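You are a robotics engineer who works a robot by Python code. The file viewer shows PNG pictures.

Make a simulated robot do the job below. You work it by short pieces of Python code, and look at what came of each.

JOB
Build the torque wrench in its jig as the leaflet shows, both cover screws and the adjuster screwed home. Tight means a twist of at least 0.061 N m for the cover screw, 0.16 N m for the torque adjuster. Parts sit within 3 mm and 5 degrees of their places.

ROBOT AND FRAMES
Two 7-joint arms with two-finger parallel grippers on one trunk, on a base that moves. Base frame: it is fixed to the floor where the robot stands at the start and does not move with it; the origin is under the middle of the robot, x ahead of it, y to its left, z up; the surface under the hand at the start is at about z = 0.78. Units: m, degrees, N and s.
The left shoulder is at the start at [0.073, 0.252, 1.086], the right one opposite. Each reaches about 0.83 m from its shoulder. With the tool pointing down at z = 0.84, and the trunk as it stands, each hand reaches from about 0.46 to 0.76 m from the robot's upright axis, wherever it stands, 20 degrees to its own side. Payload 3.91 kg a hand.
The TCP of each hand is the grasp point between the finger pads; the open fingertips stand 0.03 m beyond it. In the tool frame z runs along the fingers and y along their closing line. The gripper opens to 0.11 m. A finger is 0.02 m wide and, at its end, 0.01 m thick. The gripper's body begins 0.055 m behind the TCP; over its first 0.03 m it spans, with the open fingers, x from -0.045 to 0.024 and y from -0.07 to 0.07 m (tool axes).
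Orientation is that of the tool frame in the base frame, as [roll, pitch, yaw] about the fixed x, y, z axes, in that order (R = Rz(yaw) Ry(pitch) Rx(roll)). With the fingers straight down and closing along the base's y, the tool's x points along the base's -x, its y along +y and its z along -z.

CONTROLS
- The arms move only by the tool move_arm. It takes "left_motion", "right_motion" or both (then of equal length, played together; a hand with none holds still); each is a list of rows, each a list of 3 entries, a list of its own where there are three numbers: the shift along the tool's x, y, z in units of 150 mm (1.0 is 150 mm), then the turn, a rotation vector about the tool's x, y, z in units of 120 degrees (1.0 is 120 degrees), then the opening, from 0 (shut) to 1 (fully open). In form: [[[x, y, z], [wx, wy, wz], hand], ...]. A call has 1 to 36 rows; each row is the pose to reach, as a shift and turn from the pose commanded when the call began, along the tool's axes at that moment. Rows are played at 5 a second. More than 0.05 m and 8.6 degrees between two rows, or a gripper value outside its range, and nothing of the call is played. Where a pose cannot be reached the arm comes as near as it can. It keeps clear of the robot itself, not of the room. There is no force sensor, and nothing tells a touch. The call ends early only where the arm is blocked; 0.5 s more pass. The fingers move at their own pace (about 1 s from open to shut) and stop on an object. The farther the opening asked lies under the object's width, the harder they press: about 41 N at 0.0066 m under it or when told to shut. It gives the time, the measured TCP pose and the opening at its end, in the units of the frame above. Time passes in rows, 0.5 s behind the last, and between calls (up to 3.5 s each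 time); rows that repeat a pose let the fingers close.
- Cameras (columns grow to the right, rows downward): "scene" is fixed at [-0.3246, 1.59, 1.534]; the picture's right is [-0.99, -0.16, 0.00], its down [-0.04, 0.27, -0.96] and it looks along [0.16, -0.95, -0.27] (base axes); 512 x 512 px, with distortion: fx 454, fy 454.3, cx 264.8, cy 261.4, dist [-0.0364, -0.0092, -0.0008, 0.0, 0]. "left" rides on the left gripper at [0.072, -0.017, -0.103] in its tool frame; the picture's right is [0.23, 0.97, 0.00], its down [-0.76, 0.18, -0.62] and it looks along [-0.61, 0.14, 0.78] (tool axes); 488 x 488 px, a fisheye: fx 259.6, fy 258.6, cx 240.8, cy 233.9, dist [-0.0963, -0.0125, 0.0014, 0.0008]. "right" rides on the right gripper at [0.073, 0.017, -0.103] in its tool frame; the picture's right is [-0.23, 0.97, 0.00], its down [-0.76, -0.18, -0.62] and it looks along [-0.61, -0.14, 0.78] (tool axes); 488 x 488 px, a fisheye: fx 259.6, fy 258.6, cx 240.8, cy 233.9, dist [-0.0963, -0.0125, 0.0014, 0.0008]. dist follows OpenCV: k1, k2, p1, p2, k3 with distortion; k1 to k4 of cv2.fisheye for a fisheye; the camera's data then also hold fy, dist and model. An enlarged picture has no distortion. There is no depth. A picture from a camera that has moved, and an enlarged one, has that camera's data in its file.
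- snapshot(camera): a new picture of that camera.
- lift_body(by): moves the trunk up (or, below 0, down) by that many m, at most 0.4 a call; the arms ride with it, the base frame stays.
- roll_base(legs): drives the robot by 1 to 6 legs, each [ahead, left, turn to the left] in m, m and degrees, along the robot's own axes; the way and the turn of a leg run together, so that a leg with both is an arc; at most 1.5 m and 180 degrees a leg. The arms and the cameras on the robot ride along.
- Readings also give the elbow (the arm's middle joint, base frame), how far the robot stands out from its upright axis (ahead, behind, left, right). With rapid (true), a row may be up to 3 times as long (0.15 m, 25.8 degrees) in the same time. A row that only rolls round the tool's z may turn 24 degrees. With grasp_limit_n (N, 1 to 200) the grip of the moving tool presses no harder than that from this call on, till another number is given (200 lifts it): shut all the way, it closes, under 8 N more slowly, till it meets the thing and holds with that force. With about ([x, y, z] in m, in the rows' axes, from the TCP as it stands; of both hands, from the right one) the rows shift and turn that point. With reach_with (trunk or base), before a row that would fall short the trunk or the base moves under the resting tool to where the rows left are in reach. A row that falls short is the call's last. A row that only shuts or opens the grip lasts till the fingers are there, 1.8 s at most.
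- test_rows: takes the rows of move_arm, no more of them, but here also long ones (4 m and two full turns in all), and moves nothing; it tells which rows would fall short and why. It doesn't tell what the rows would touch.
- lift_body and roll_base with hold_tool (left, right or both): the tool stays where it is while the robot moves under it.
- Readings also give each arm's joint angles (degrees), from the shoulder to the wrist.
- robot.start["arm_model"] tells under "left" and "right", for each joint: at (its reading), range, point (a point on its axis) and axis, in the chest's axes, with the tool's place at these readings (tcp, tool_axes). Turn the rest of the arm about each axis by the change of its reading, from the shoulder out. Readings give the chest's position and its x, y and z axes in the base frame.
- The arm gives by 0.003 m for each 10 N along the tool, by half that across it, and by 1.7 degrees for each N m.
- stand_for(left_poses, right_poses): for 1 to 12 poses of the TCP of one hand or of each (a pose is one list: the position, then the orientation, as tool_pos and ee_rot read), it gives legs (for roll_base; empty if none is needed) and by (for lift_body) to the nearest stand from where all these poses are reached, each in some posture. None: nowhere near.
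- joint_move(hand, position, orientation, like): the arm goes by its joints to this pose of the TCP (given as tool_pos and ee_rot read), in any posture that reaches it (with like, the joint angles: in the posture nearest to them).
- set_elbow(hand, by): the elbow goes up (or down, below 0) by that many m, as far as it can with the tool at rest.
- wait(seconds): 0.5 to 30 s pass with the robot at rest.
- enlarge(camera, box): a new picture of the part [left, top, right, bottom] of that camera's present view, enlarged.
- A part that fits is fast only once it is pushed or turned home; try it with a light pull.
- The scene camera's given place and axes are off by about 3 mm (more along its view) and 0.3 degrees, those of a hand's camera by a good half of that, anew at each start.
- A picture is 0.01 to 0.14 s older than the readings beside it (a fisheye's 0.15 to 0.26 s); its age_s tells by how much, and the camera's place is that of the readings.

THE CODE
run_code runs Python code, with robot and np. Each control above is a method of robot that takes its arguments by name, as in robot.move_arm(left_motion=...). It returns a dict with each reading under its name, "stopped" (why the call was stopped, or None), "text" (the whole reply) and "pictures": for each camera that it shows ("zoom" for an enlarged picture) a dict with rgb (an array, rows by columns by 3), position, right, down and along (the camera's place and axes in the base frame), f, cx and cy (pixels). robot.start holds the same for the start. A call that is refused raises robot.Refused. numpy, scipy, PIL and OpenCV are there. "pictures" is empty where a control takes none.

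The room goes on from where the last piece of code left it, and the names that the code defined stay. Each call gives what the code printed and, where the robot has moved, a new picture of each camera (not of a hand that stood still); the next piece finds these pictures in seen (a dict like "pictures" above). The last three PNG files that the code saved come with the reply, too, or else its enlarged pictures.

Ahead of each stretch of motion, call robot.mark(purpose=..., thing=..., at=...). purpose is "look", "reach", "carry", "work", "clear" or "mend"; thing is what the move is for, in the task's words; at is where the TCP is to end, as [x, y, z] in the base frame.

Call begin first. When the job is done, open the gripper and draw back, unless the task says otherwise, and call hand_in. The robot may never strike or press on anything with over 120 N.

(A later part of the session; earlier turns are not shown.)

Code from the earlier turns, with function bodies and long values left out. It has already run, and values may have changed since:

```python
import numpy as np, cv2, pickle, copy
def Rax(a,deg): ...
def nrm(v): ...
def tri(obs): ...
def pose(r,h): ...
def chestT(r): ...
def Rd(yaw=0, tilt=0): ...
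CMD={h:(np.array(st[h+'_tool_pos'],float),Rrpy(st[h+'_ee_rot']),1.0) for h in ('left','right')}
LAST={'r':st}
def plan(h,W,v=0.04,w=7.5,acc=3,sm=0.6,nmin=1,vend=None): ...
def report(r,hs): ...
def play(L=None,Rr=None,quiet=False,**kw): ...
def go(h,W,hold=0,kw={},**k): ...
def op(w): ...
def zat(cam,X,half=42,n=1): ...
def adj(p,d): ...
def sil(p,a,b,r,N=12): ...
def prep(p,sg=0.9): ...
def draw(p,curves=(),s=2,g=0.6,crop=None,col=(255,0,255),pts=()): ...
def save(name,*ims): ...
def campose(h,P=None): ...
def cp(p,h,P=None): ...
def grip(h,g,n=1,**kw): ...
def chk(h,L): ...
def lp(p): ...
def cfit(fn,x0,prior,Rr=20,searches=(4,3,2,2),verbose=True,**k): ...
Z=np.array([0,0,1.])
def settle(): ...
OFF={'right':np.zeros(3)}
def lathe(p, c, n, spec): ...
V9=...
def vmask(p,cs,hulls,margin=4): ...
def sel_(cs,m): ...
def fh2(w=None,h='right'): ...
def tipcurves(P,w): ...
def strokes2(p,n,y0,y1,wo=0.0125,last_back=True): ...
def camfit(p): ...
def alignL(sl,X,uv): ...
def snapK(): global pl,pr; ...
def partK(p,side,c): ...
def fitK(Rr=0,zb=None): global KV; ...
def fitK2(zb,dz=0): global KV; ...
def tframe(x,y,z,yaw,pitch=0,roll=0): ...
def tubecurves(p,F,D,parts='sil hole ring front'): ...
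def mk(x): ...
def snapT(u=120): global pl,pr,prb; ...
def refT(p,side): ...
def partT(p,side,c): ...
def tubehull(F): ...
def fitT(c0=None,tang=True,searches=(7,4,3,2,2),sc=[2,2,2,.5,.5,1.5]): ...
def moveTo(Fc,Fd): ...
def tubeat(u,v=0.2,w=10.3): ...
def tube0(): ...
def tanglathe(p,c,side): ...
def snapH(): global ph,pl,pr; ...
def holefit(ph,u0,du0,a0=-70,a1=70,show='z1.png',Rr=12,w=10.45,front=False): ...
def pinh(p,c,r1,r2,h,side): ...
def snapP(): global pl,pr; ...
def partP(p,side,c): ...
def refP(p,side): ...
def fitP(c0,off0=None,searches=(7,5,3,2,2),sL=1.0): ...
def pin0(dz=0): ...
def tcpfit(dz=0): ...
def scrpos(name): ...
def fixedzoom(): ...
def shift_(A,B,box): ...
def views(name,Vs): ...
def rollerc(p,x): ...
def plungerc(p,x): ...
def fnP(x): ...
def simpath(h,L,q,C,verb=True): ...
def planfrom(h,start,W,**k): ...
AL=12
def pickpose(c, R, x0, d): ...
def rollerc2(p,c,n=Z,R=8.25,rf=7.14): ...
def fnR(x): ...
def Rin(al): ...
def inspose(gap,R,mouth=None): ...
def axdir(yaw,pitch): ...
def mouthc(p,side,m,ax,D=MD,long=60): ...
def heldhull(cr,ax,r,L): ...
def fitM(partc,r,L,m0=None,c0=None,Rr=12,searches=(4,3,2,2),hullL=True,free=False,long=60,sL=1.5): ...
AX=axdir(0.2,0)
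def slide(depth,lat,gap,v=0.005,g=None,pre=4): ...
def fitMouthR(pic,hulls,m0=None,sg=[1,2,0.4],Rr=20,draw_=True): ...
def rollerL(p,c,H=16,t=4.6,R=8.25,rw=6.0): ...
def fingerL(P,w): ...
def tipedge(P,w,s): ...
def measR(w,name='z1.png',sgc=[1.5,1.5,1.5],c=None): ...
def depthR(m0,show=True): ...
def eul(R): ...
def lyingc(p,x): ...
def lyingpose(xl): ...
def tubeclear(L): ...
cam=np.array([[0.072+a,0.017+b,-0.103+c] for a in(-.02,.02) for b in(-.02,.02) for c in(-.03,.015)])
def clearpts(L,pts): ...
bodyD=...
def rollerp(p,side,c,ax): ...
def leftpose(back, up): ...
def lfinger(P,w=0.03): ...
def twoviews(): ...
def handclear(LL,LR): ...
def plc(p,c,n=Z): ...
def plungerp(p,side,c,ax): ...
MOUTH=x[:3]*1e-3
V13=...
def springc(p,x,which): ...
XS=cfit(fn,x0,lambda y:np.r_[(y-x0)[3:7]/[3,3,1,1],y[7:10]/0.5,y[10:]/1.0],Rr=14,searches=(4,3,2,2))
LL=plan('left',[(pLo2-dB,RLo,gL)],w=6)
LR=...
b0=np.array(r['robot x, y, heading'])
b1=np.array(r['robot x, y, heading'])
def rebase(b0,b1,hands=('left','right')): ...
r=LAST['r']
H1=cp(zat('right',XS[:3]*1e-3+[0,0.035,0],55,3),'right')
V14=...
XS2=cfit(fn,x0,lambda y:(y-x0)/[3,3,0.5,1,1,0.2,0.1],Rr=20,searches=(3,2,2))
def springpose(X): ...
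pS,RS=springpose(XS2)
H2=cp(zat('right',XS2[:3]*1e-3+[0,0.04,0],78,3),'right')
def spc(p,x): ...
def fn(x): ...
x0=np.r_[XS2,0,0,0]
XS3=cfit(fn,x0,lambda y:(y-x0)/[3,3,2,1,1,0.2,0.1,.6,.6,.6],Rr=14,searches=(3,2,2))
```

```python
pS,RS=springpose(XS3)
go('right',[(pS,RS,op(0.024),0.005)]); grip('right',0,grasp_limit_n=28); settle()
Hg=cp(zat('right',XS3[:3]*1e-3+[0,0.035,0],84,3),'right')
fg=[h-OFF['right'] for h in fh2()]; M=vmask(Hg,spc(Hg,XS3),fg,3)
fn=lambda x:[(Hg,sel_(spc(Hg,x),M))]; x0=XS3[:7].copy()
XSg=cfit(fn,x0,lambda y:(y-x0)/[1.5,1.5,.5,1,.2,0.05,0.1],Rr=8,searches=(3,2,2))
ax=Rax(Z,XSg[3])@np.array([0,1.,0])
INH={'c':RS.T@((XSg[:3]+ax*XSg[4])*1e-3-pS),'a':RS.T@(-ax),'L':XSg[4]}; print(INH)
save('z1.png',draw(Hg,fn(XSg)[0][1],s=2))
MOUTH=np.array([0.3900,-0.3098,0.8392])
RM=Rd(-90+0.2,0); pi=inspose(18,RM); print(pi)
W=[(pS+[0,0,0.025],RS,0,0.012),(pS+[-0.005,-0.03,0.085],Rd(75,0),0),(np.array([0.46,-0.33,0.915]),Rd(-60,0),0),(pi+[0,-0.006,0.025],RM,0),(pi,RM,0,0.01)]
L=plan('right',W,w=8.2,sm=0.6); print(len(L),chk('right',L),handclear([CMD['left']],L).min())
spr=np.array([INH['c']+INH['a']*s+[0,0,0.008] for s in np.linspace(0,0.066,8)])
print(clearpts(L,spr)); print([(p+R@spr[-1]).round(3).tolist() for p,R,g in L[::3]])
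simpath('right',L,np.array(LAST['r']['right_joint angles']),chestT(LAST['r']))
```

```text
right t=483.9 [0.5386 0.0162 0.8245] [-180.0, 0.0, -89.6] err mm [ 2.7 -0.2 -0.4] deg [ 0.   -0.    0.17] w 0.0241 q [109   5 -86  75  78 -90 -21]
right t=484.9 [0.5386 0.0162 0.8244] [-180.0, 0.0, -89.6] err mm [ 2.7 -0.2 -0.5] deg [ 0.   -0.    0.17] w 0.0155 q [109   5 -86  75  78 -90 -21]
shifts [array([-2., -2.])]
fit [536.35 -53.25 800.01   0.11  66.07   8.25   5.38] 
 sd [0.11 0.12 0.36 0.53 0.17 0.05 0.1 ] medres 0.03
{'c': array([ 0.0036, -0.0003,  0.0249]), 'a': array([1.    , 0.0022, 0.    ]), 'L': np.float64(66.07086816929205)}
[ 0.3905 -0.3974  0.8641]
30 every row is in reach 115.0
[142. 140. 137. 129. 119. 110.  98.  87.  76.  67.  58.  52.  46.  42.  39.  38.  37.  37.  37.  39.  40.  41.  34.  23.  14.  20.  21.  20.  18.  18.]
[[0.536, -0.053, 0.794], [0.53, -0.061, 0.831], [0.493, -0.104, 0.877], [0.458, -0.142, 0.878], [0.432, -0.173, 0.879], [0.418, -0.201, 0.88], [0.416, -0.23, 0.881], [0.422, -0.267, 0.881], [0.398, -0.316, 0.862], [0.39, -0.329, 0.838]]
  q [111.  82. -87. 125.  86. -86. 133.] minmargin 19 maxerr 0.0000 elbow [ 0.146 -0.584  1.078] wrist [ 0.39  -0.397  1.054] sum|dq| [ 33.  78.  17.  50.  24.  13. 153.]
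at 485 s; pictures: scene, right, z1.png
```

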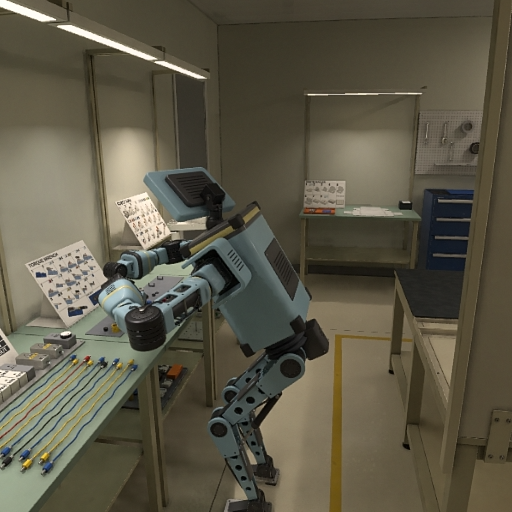

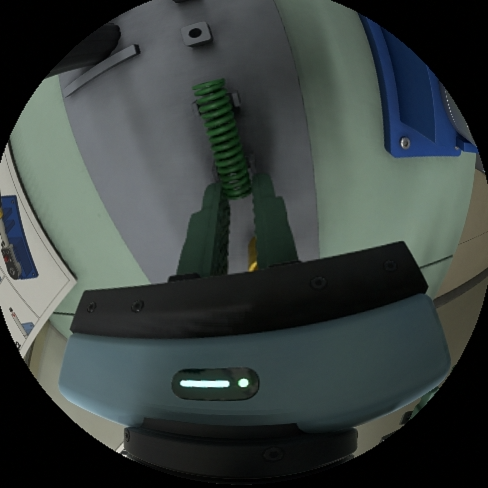

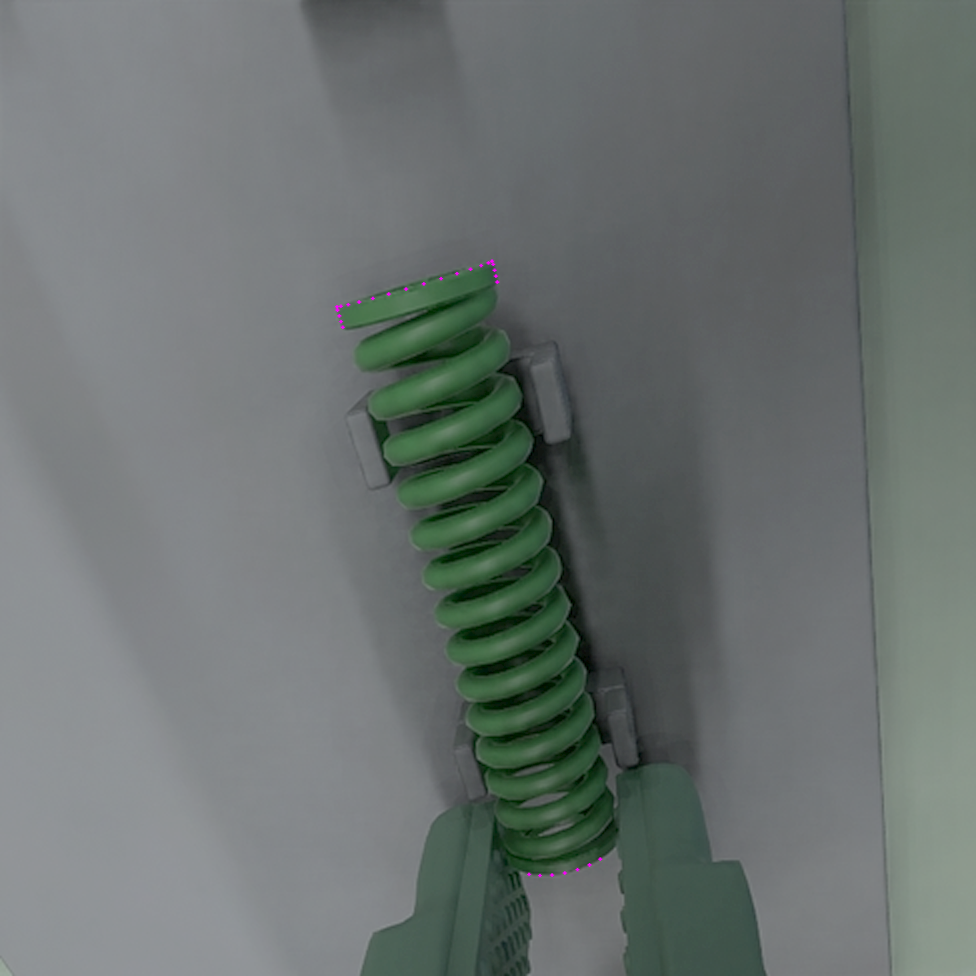

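```python
sync=np.array([0.002,0,0]); CMD['right']=(CMD['right'][0]+sync,)+CMD['right'][1:]; pS=pS+sync
MOUTH=np.array([0.3903,-0.3098,0.8392]); pi=inspose(19,RM)
W=[(pS+[0,0,0.025],RS,0,0.012),(pS+[-0.005,-0.03,0.085],Rd(75,0),0),(np.array([0.46,-0.335,0.915]),Rd(-60,0),0),(pi+[0,-0.010,0.025],RM,0),(pi,RM,0,0.01)]
robot.mark(purpose='carry',thing='green spring',at=inspose(-59,RM).tolist())
go('right',W,w=8.2,sm=0.6); settle()
pr=zat('right',MOUTH-AX*0.035,105,3); a=cp(pr,'right'); pr2=zat('right',MOUTH-AX*0.011,48,3); a2=cp(pr2,'right')
pl=zat('left',MOUTH-AX*0.04,41,5); l=lp(pl)
cr=(CMD['right'][0]+RM@INH['c'])*1000; ax=RM@INH['a']
def sprc(p,c,ax): return lathe(p,c,-ax,[('near',0,8.24,80),('near',66.07,8.24,80),('sil',0.3,8.24,1.8),('sil',64.3,8.24,65.8)])
save('z1.png',draw(a,sprc(a,cr,ax),s=2),draw(a2,sprc(a2,cr,ax)+mouthc(a2,'left',MOUTH*1000,AX),s=2))
save('z2.png',draw(l,sprc(l,cr,ax)+mouthc(l,'left',MOUTH*1000,AX),s=8,crop=(MOUTH-AX*0.04,60)))
```

```text
right t=491.7 [ 0.3907 -0.3972  0.8631] [179.8, 0.1, 90.2] err mm [-0.1  1.2 -1. ] deg [-0.1 -0.2  0. ] w 0.0155 q [ 99  82 -74 125  84 -88 133]
at 492 s; pictures: scene, right, z1.png, z2.png
```

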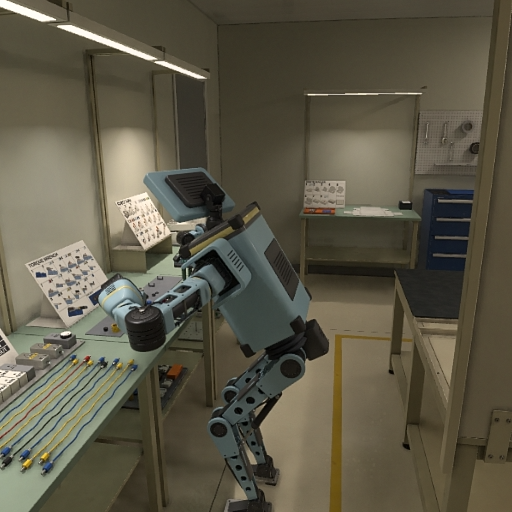

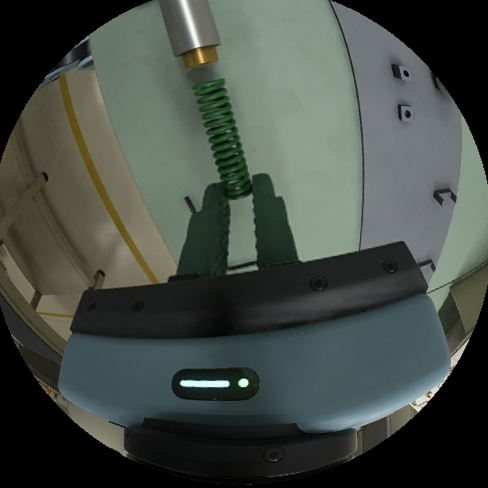

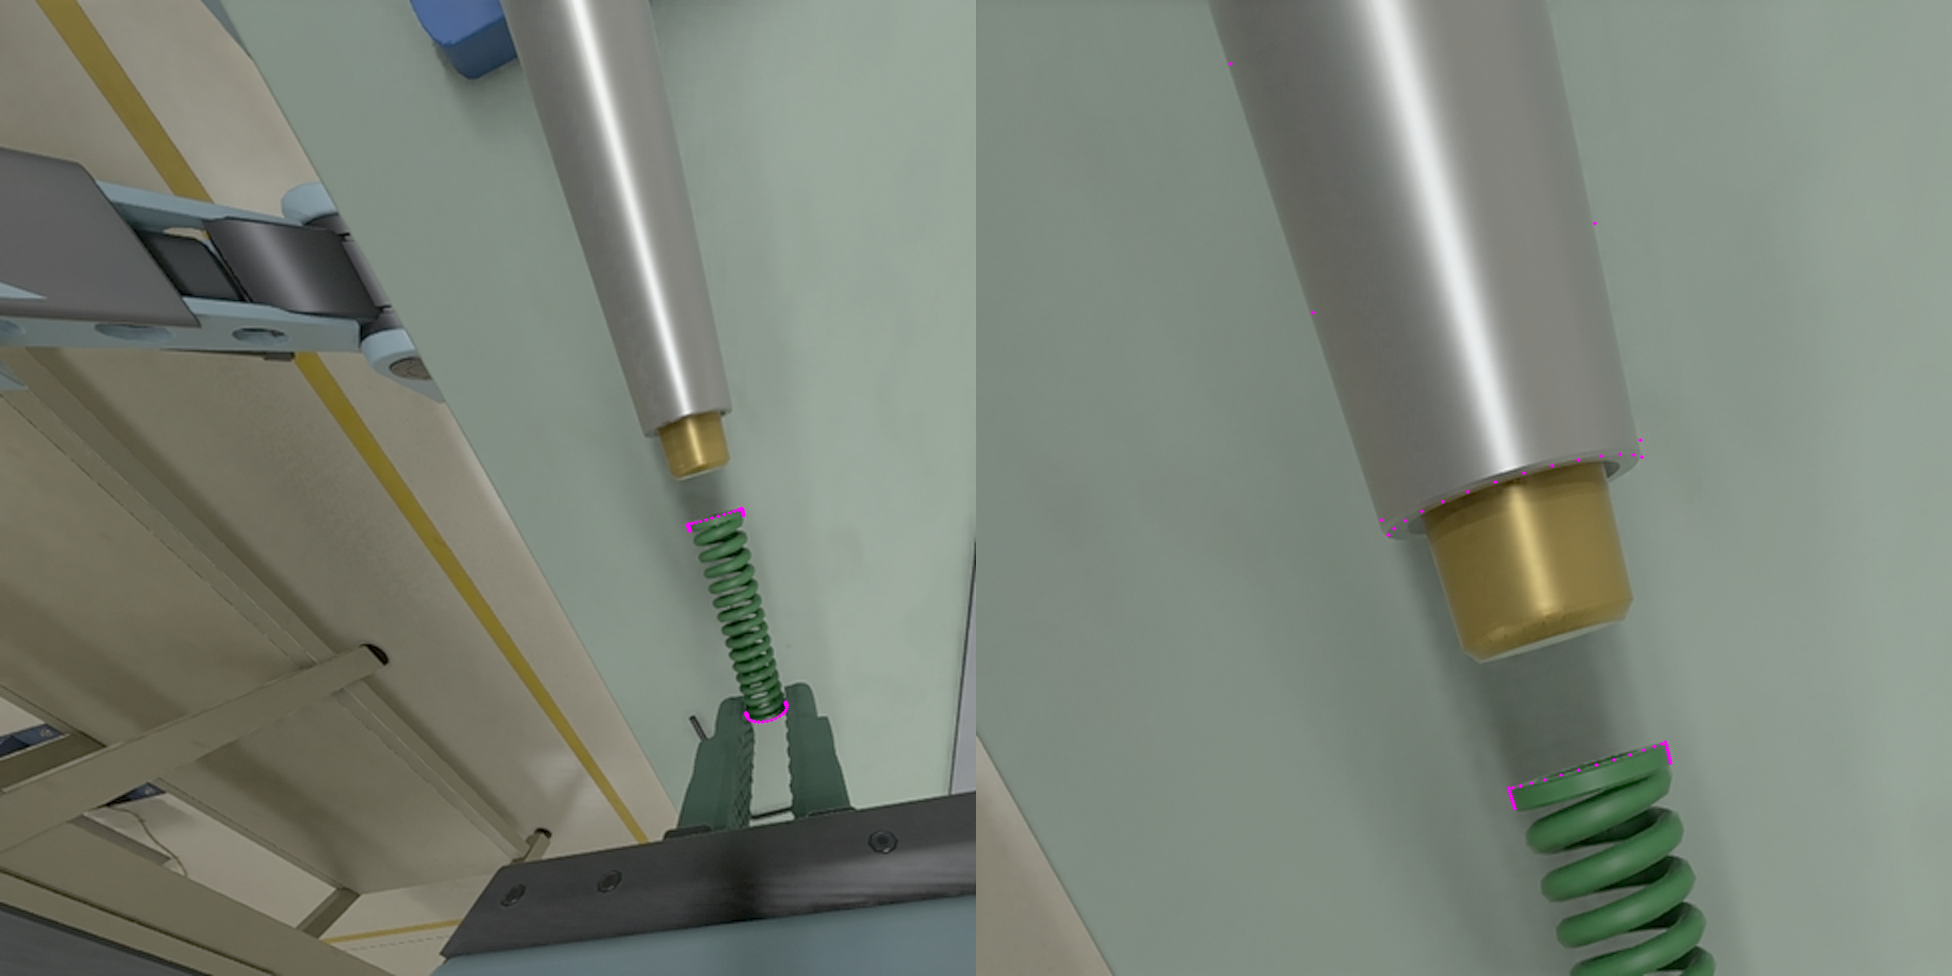

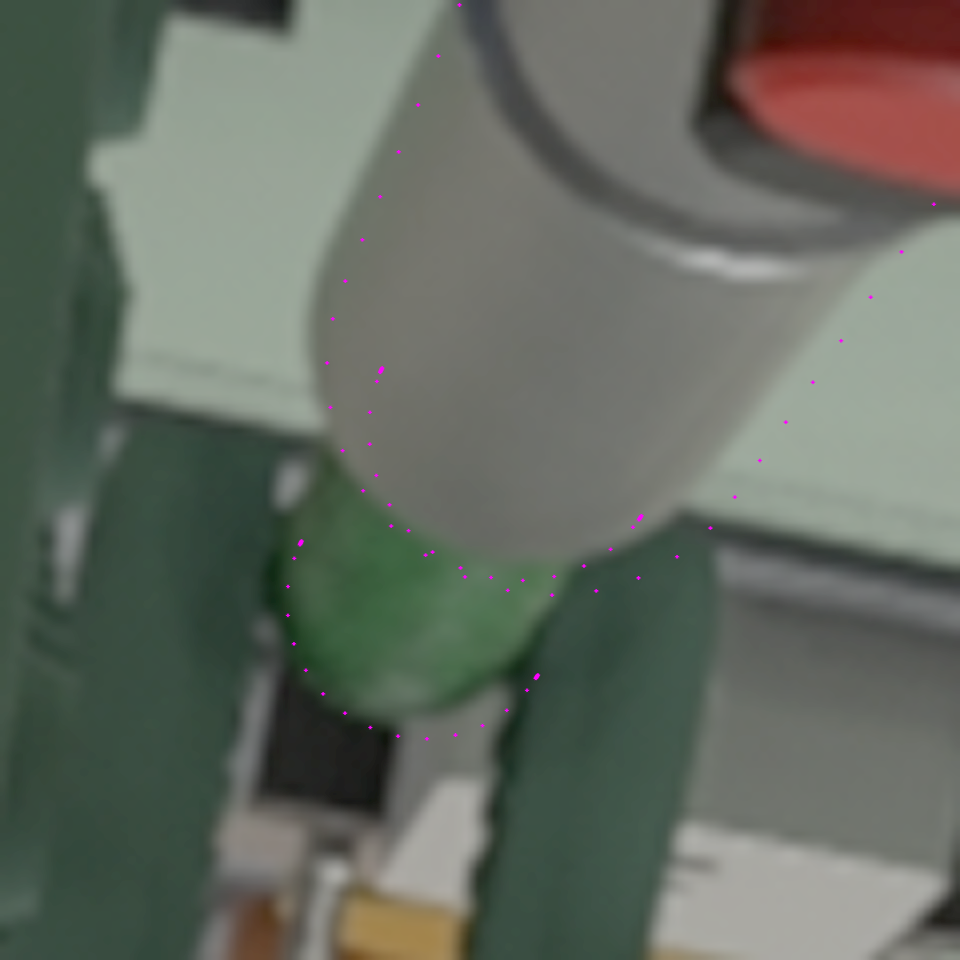

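```python
l0=lp(pl); l0['_g']=prep(pl)
def sprax(x): return nrm(Rax(Z,x[8])@Rax([1,0,0],x[9])@ax)
def fn(x):
    m=x[:3]; at=axdir(x[3],x[4]); c=x[5:8]; s=sprax(x); l=adj(l0,np.r_[x[10:12],0,0,0,0]); pc=m-at*x[12]+[0,0,-0.6]
    return [(a2,lathe(a2,m,-at,[('sil',1.5,11.93,38),('near',0.0,9.8,60)])+lathe(a2,pc,-at,[('sil',2,8.28,8.5)])+lathe(a2,c,-s,[('near',66.07,8.25,80),('sil',64.3,8.25,65.8)])),
            (a,lathe(a,m,-at,[('sil',5,11.93,85)])+lathe(a,c,-s,[('near',0,8.25,50)])),
            (l,lathe(l,m,-at,[('near',0.7,11.93,75),('sil',2,11.93,70)])),(l,lathe(l,c,-s,[('near',0,8.25,60)]))]
x0=np.r_[MOUTH*1000,0.2,0,cr,0,0,0,0,10]
x=cfit(fn,x0,lambda y:(y-x0)/[2,2,1.5,.4,.3,.2,.2,.3,.3,.7,3,3,1],Rr=6,searches=(3,2,2)); o=fn(x)
at=axdir(x[3],x[4]); front=x[5:8]+sprax(x)*66.07; d=x[:3]-front; gap=d@at; lat=d-at*gap; d2=x[:3]-x[5:8]; print('gap',gap,'front lat',lat.round(2),'rear lat',(d2-at*(d2@at)).round(2))
save('z1.png',draw(*o[0],s=4,crop=(MOUTH-AX*0.008,125)),draw(o[2][0],o[2][1]+o[3][1],s=8,crop=(MOUTH-AX*0.04,60)))
```

```text
shifts [array([-1.,  1.]), array([-1., -1.]), array([-2., -4.]), array([ 1., -3.])]
fit [ 390.09 -309.81  838.83    0.2     0.14  390.42 -394.84  839.22   -0.05    0.21    0.91    1.07   10.  ] 
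 sd [0.07 0.1  0.37 0.22 0.3  0.17 0.11 0.27 0.16 0.51 0.16 0.35 1.  ] medres 0.05
gap 18.958862681696267 front lat [-0.23  0.   -0.69] rear lat [-0.02  0.   -0.61]
at 492 s; pictures: z1.png
```

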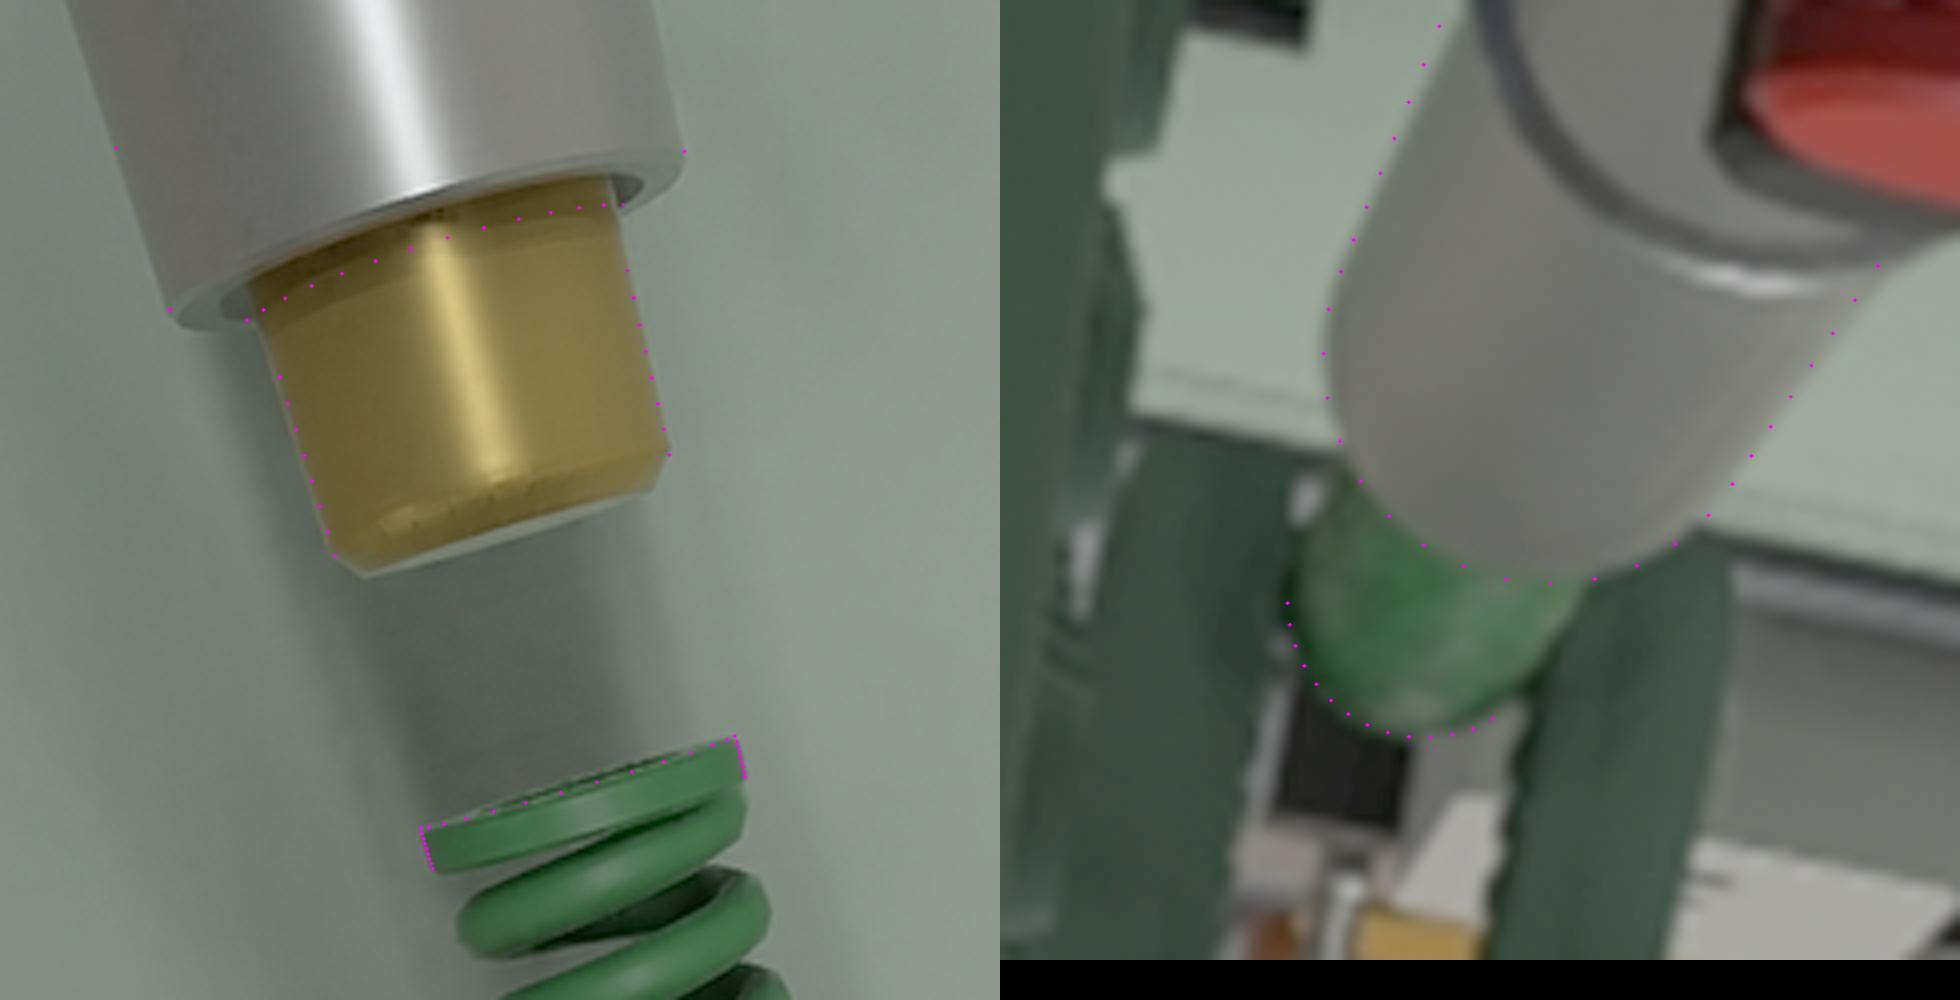

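```python
MOUTH=x[:3]*1e-3+[0,0.0012,0]; gap+=1.2
robot.mark(purpose='work',thing='green spring',at=inspose(-59.5,RM).tolist())
slide(5,lat,gap,v=0.004,pre=6)
pr2=zat('right',MOUTH-AX*0.02,60,3); a2=cp(pr2,'right'); cr=(CMD['right'][0]+RM@INH['c'])*1000
pl=zat('left',MOUTH-AX*0.04,41,5); l=adj(lp(pl),np.r_[x[10:12],0,0,0,0])
save('z1.png',draw(a2,sprc(a2,cr,ax)+mouthc(a2,'left',MOUTH*1000,AX),s=2),draw(l,sprc(l,cr,ax)+mouthc(l,'left',MOUTH*1000,AX),s=8,crop=(MOUTH-AX*0.04,60)))
```

```text
right t=494.4 [ 0.3893 -0.3735  0.8619] [179.7, 0.3, 90.0] err mm [-1.2 -0.2 -1.5] deg [-0.3 -0.3 -0.2] w 0.0155 q [102  79 -77 127  84 -88 138]
at 495 s; pictures: scene, right, z1.png
```

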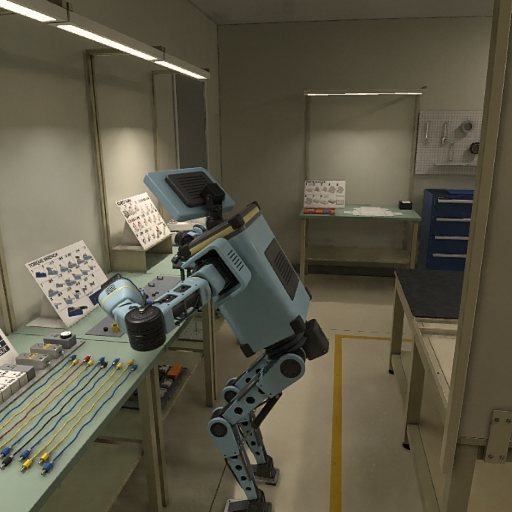

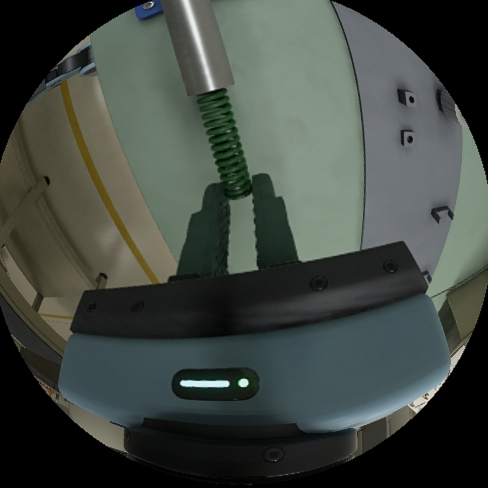

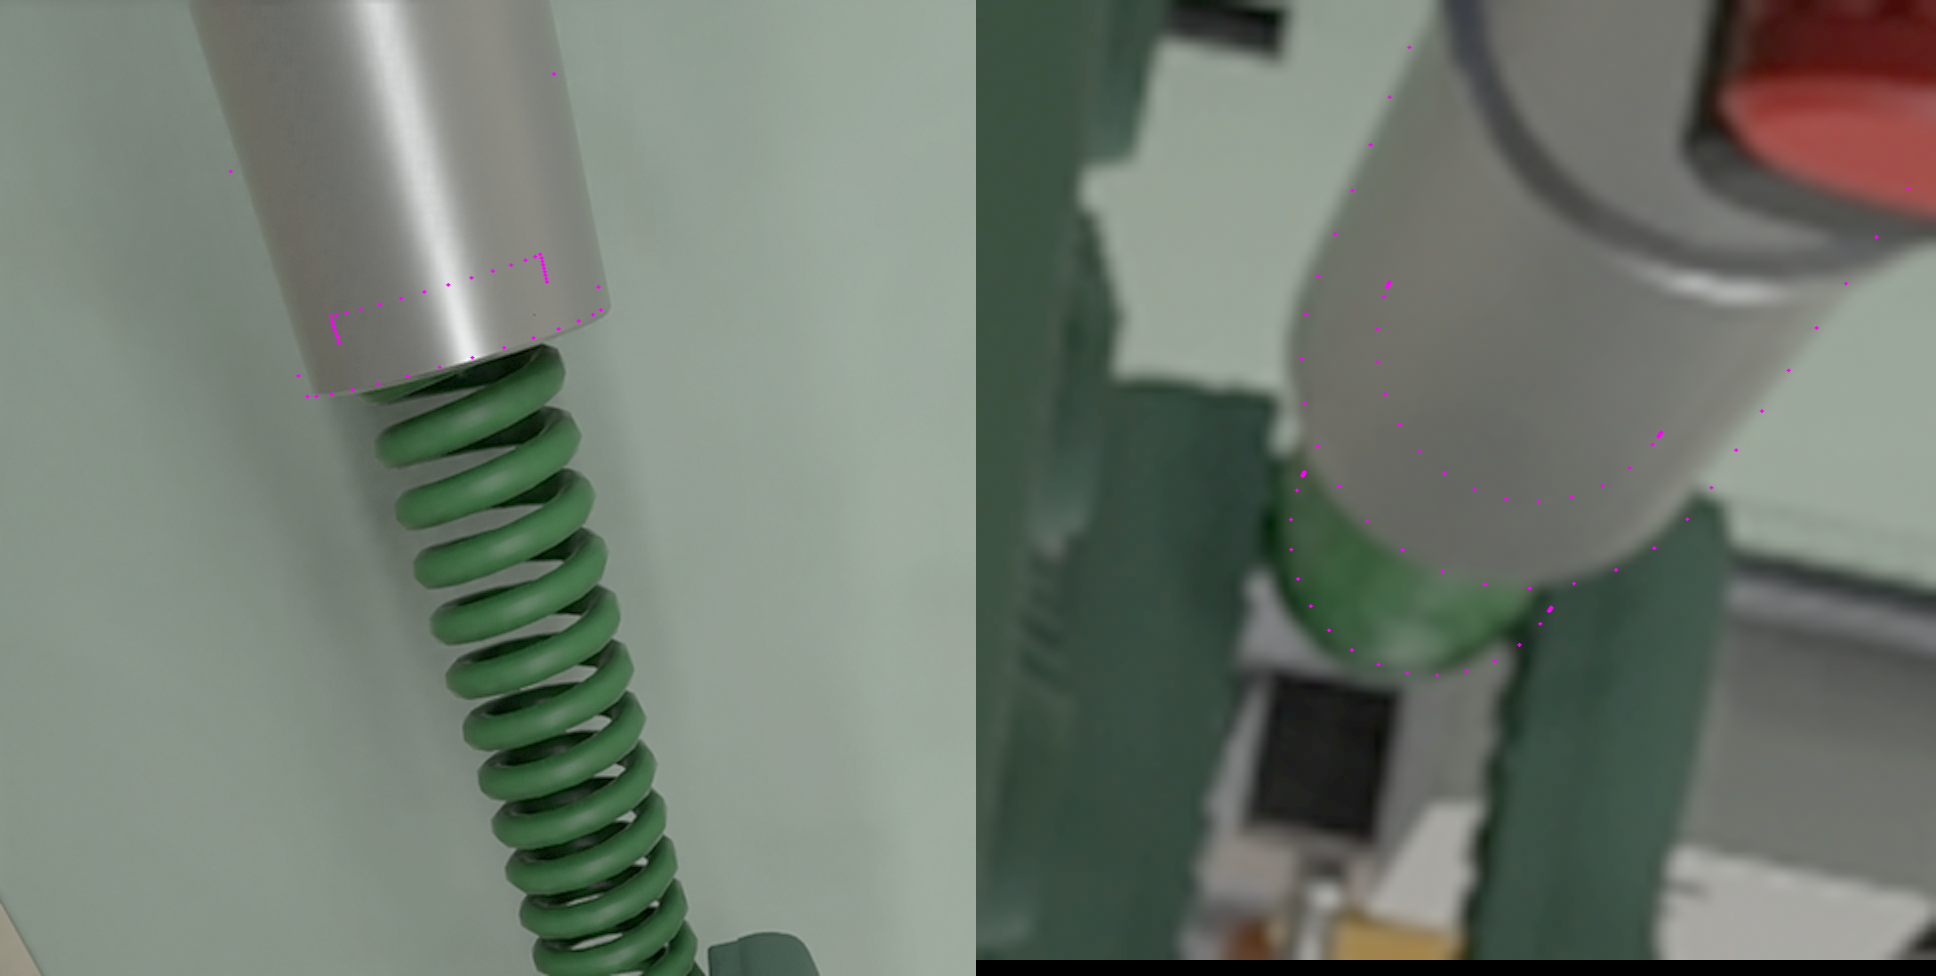

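```python
p=CMD['right'][0]
L=plan('right',[(p+AX*0.008+[0.0009,0,0],RM,0,0.004),(p+AX*0.048+[0.0010,0,0],RM,0,0.008),(p+AX*0.0535+[0.0010,0,0],RM,0,0.004)],sm=0.3); print(chk('right',L))
play(None,L); settle()
pr2=zat('right',MOUTH-AX*0.003,48,3); a2=cp(pr2,'right'); cr=(CMD['right'][0]+RM@INH['c'])*1000
pl=zat('left',MOUTH-AX*0.02,41,5); l=adj(lp(pl),np.r_[x[10:12],0,0,0,0])
save('z1.png',draw(a2,sprc(a2,cr,ax)+mouthc(a2,'left',MOUTH*1000+[1,0,0],AX),s=2),draw(l,sprc(l,cr,ax)+mouthc(l,'left',MOUTH*1000,AX),s=8,crop=(MOUTH-AX*0.0,60)))
```

```text
every row is in reach
right t=498.4 [ 0.3902 -0.3191  0.8632] [179.7, 0.1, 90.3] err mm [-1.1  0.7 -0.2] deg [-0.1 -0.3  0.1] w 0.0155 q [102  71 -76 130  83 -91 148]
at 499 s; pictures: scene, right, z1.png
```

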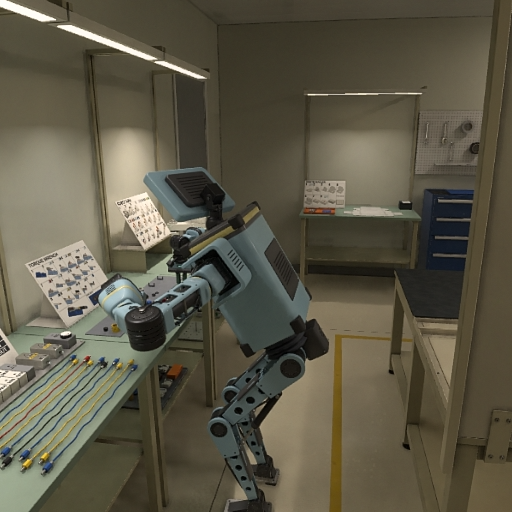

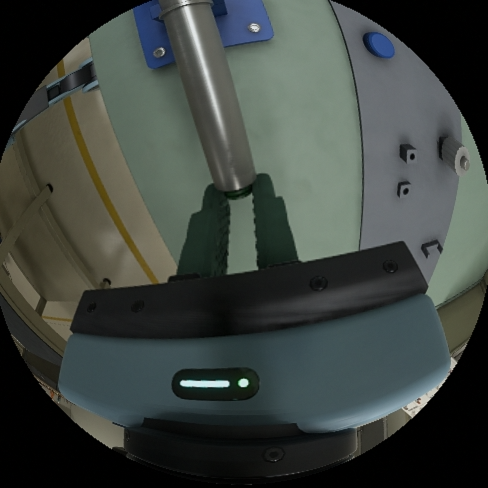

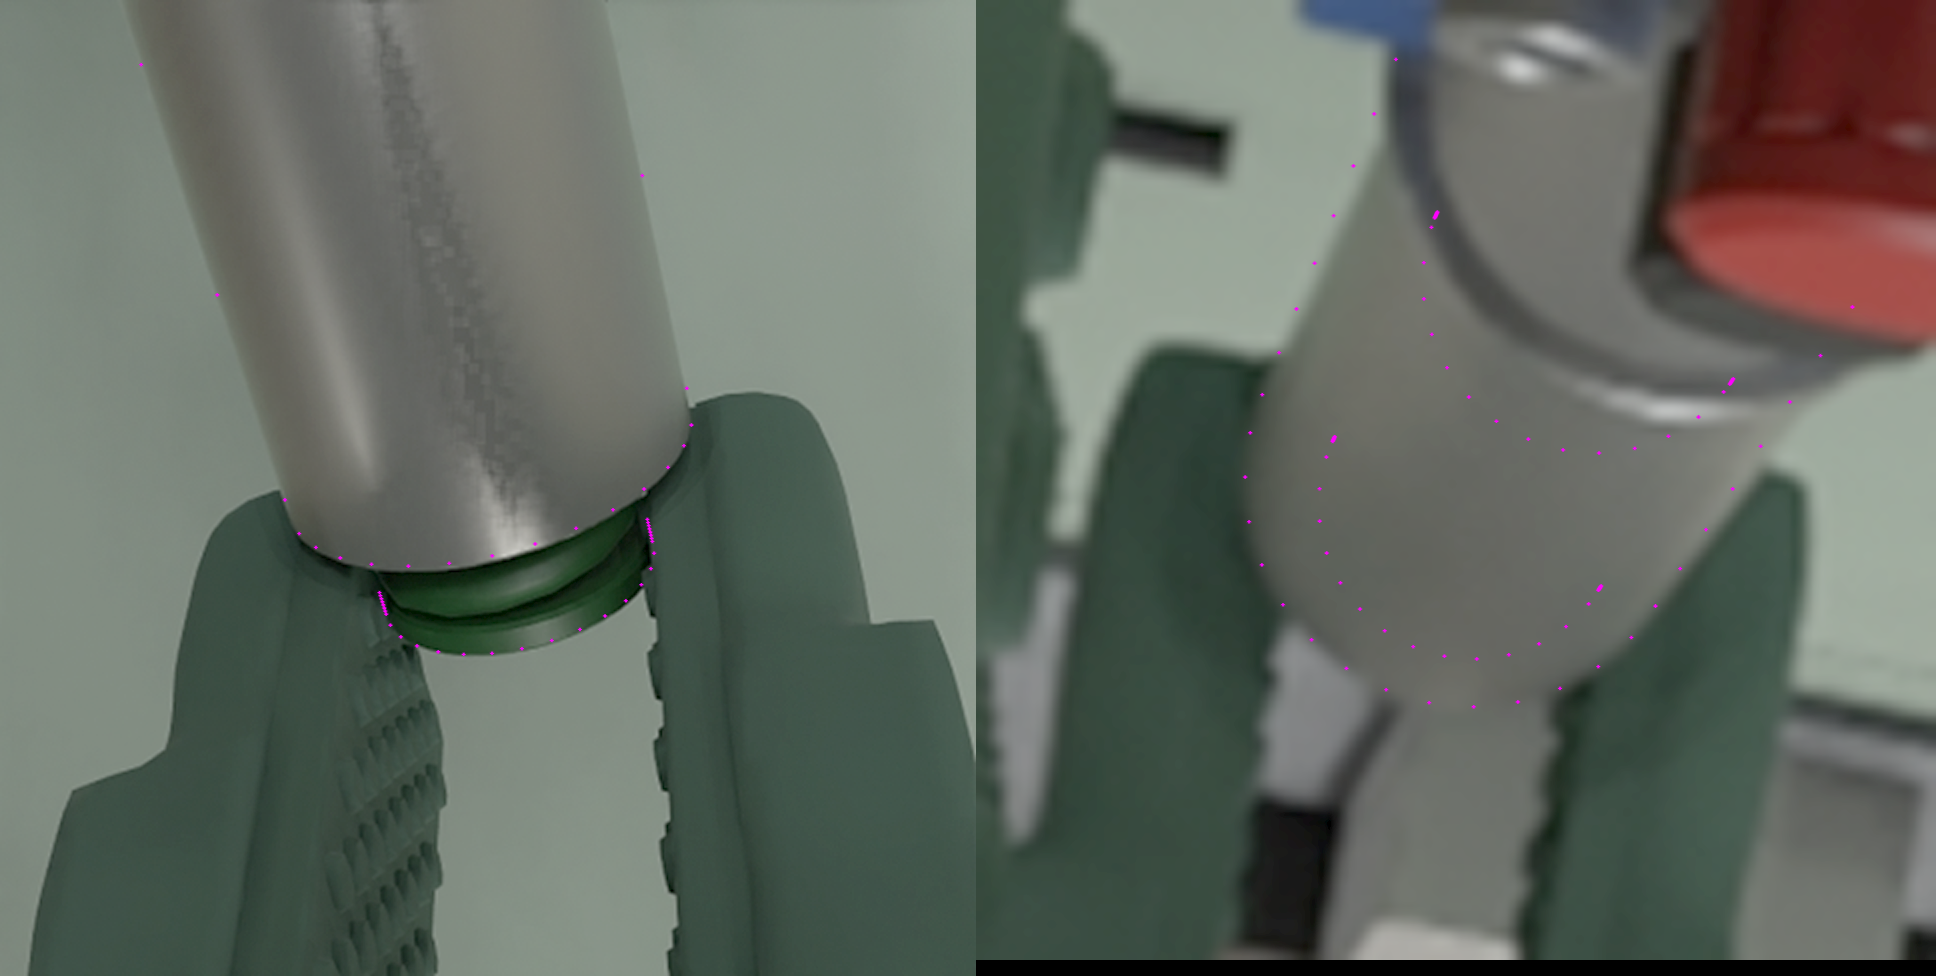

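```python
def shiftpic(p,d): q=dict(p); q['position']=p['position']+np.array(d)*1e-3; return q
A=shiftpic(V14['spacer'],[2,0,0]); B=V14['lspacer']; B2=V14['lspring']; Cc=V13['spring']; Dd=V9['spacer']
c=tri([(A,(504/2,522/2)),(B,((1394-976)/2,640/2))]); print(c)
def spacerc(p,x,part='all'):
    c=x[:3];R,rf,H=x[3:6]
    return lathe(p,c,Z,[('full',0,rf,32),('sil',2,R,H-2),('near',H-1.2,R,70),('far',0.9,R-0.2,70)])
x0=np.r_[c[0]*1000,8.25,6.8,12,np.zeros(6)]
def fn(x): return [(A,spacerc(A,x)),(adj(B,np.r_[x[6:9],0,0,0]),spacerc(B,x)[1:]),(adj(Cc,np.r_[x[9:12],0,0,0]),spacerc(Cc,x)[1:])]
XSP=cfit(fn,x0,lambda y:np.r_[(y-x0)[3:6]/[.5,1,2],y[6:]/1.0],Rr=8,searches=(4,3,2,2)); o=fn(XSP)
save('z1.png',draw(*o[0],s=4,crop=(XSP[:3]*1e-3-[0,0,.005],75)),draw(*o[1],s=8,crop=(XSP[:3]*1e-3-[0,0,.005],40)),draw(*o[2],s=12,crop=(XSP[:3]*1e-3-[0,0,.005],25)))
c=tri([(B,((1194-976)/2,662/2)),(Cc,(127,264))]); print(c)
def collarc(p,x):
    c=x[:3];R,ri,H=x[3:6]
    return lathe(p,c,Z,[('full',0.3,R-0.1,32),('near',0.8,ri,70),('sil',2,R,H-1),('near',H-0.3,R,70)])
x0=np.r_[c[0]*1000,15.5,12.4,24,np.zeros(3)]
Bs=[adj(q,np.r_[XSP[6:9],0,0,0]) for q in (B,B2)]; fgA=None
MA=[(0,0,0)]
def fn(x): return [(Bs[0],collarc(Bs[0],x)),(Bs[1],collarc(Bs[1],x)),(adj(Cc,np.r_[XSP[9:12]+x[6:9],0,0,0]),collarc(Cc,x))]
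XC=cfit(fn,x0,lambda y:np.r_[(y-x0)[3:6]/[2,1,3],y[6:]/0.3],Rr=8,searches=(4,3,2,2)); o=fn(XC)
save('z2.png',draw(*o[0],s=5,crop=(XC[:3]*1e-3-[0,0,.012],65)),draw(*o[2],s=8,crop=(XC[:3]*1e-3-[0,0,.012],42)),draw(A,collarc(A,XC),s=3,crop=(XC[:3]*1e-3-[0,0,.012],110)))
```

```text
(array([0.5697, 0.0773, 0.7982]), array([0.1198, 0.1198]))
shifts [array([-1.,  2.]), array([-1.,  1.]), array([ 0., -3.])]
fit [569.7   76.83 799.5    8.24   6.69  14.34   0.17   0.58   0.1    0.27   0.58   0.37] 
 sd [0.16 0.49 0.72 0.06 0.05 0.29 0.66 0.73 0.9  0.36 0.8  0.84] medres 0.12
(array([0.529 , 0.0724, 0.811 ]), array([0.4358, 0.4358]))
shifts [array([-2.,  0.]), array([-3.,  3.]), array([0., 2.])]
fit [529.1   71.16 811.2   15.53  12.    25.87   0.09  -0.12  -0.13] 
 sd [0.22 0.29 0.18 0.07 0.24 0.13 0.27 0.27 0.26] medres 0.12
at 499 s; pictures: z1.png, z2.png
```

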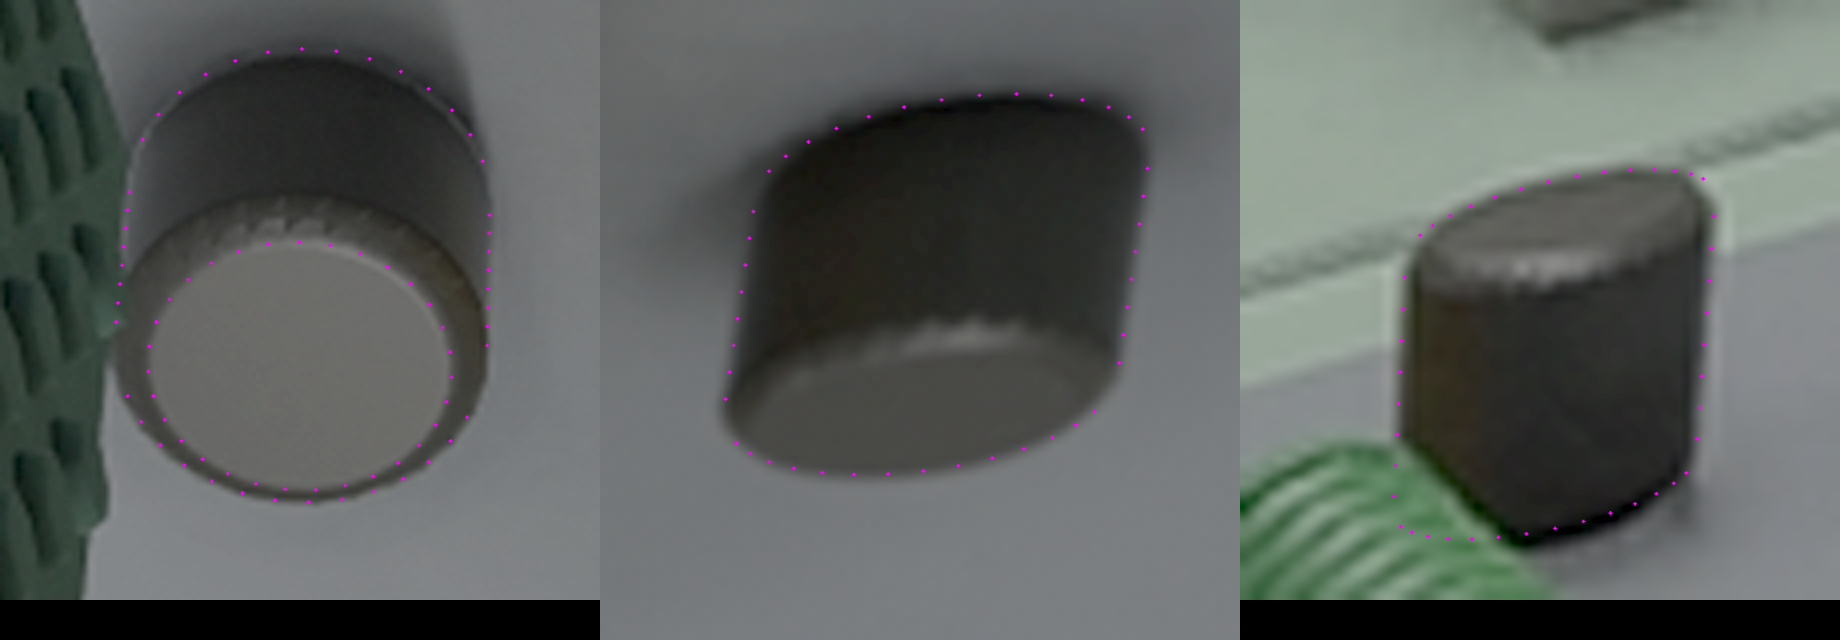

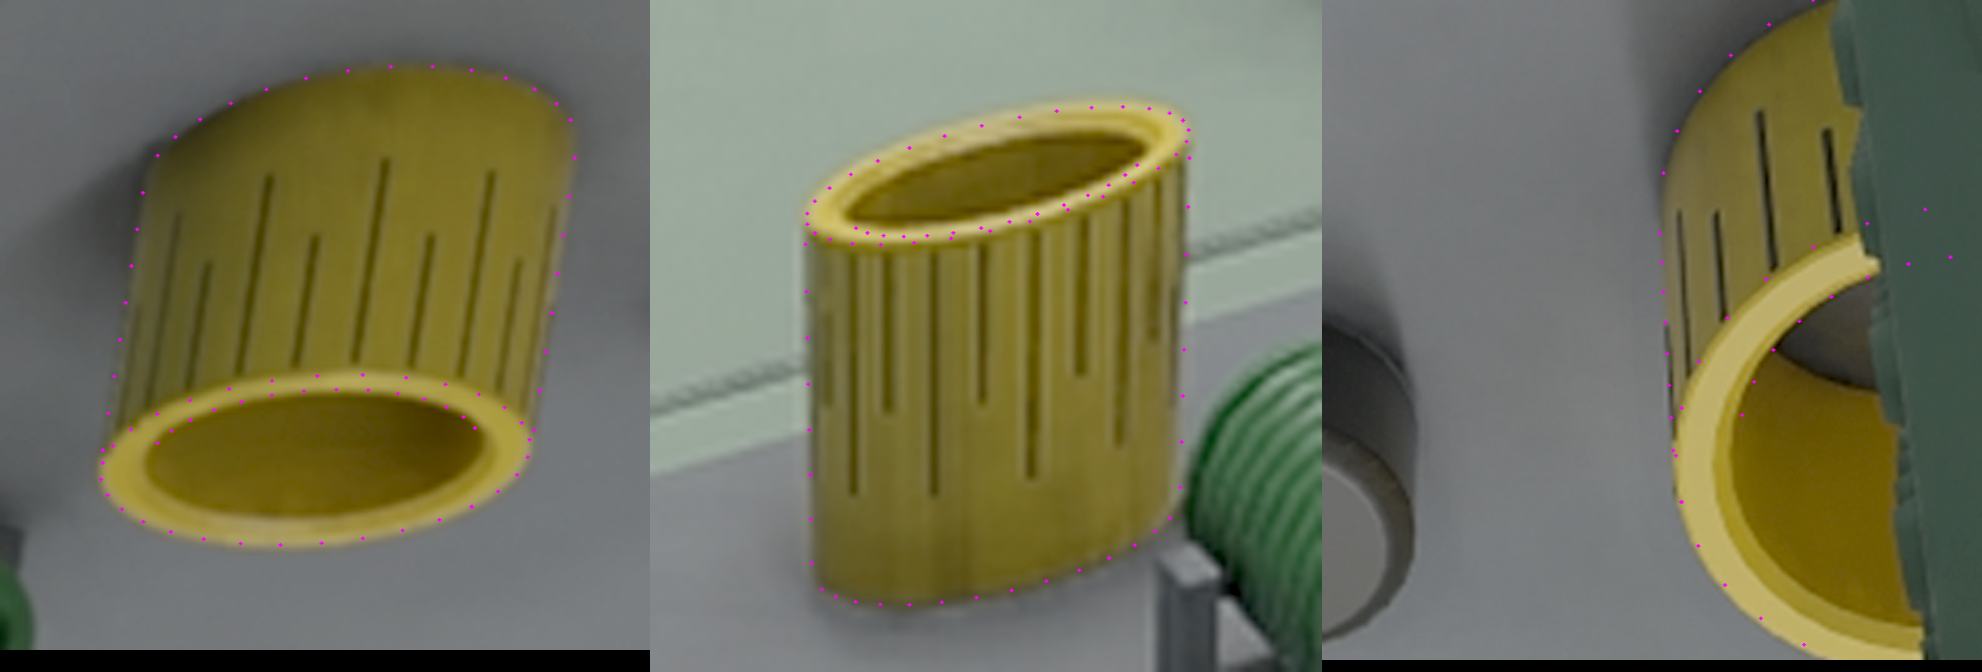

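```python
p=CMD['right'][0].copy()
Rp=Rd(-30,AL); XSP[2]=799.2; pp=pickpose(XSP[:3]*1e-3,Rp,7,3)
st=(p-AX*0.0005,RM,op(0.024))
W=[(p-AX*0.006+[0.002,0,0.028],RM,op(0.026),0.015),(np.array([0.46,-0.24,0.925]),Rd(-60,4),op(0.026)),(pp+[-0.035,-0.07,0.09],Rp,op(0.026)),(pp+[0,0,0.02],Rp,op(0.026),0.022)]
L=[(p,RM,op(0.014)),(p,RM,op(0.022)),st]+planfrom('right',st,W,w=8,sm=0.6); print(len(L),chk('right',L),handclear([CMD['left']],L).min())
def clearcyl(L,pts,c,r,top):
    out=[]
    for p,R,g in L:
        X=p+pts@R.T; out.append(np.min(np.hypot(np.maximum(np.linalg.norm(X[:,:2]-c,axis=1)-r,0),np.maximum(X[:,2]-top,0))))
    return round(min(out)*1000)
fingW=np.array([[x,y,z] for x in(-0.01,0.01) for y in(-0.03,-0.013,0.013,0.03) for z in np.linspace(-0.05,0.03,9)]); allR=np.r_[cam,bodyD,fingW]
print('sleeve',clearcyl(L,allR,[0.601,-0.114],0.019,0.867),'collar',clearcyl(L,allR,XC[:2]*1e-3,0.0155,0.811),'head',clearcyl(L,allR,[0.391,-0.09],0.03,0.868))
assert 'every row' in chk('right',L)
robot.mark(purpose='reach',thing='black spacer',at=pp.tolist())
play(None,L); settle()
H1=cp(zat('right',XSP[:3]*1e-3-[0,0,0.005],44,3),'right'); pl=zat('left',XSP[:3]*1e-3+[0,0,0.005],41,4); l=adj(lp(pl),np.r_[XSP[6:9],0,0,0])
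V15={'collar':cp(zat('right',XC[:3]*1e-3-[0,0,0.008],50,3),'right')}
save('z1.png',draw(H1,spacerc(H1,XSP),s=2),draw(l,spacerc(l,XSP)+tipcurves(CMD['right'],0.026),s=6,crop=(XSP[:3]*1e-3+[0,0,0.005],80)))
```

```text
23 every row is in reach 70.0
sleeve 59 collar 15 head 66
right t=503.9 [0.5691 0.076  0.8466] [179.9, 12.1, 149.8] err mm [-1.1 -0.5 -0.4] deg [ 0.03 -0.14 -0.18] w 0.0258 q [114  -9 -90  60  72 -89  99]
at 504 s; pictures: scene, right, z1.png
```

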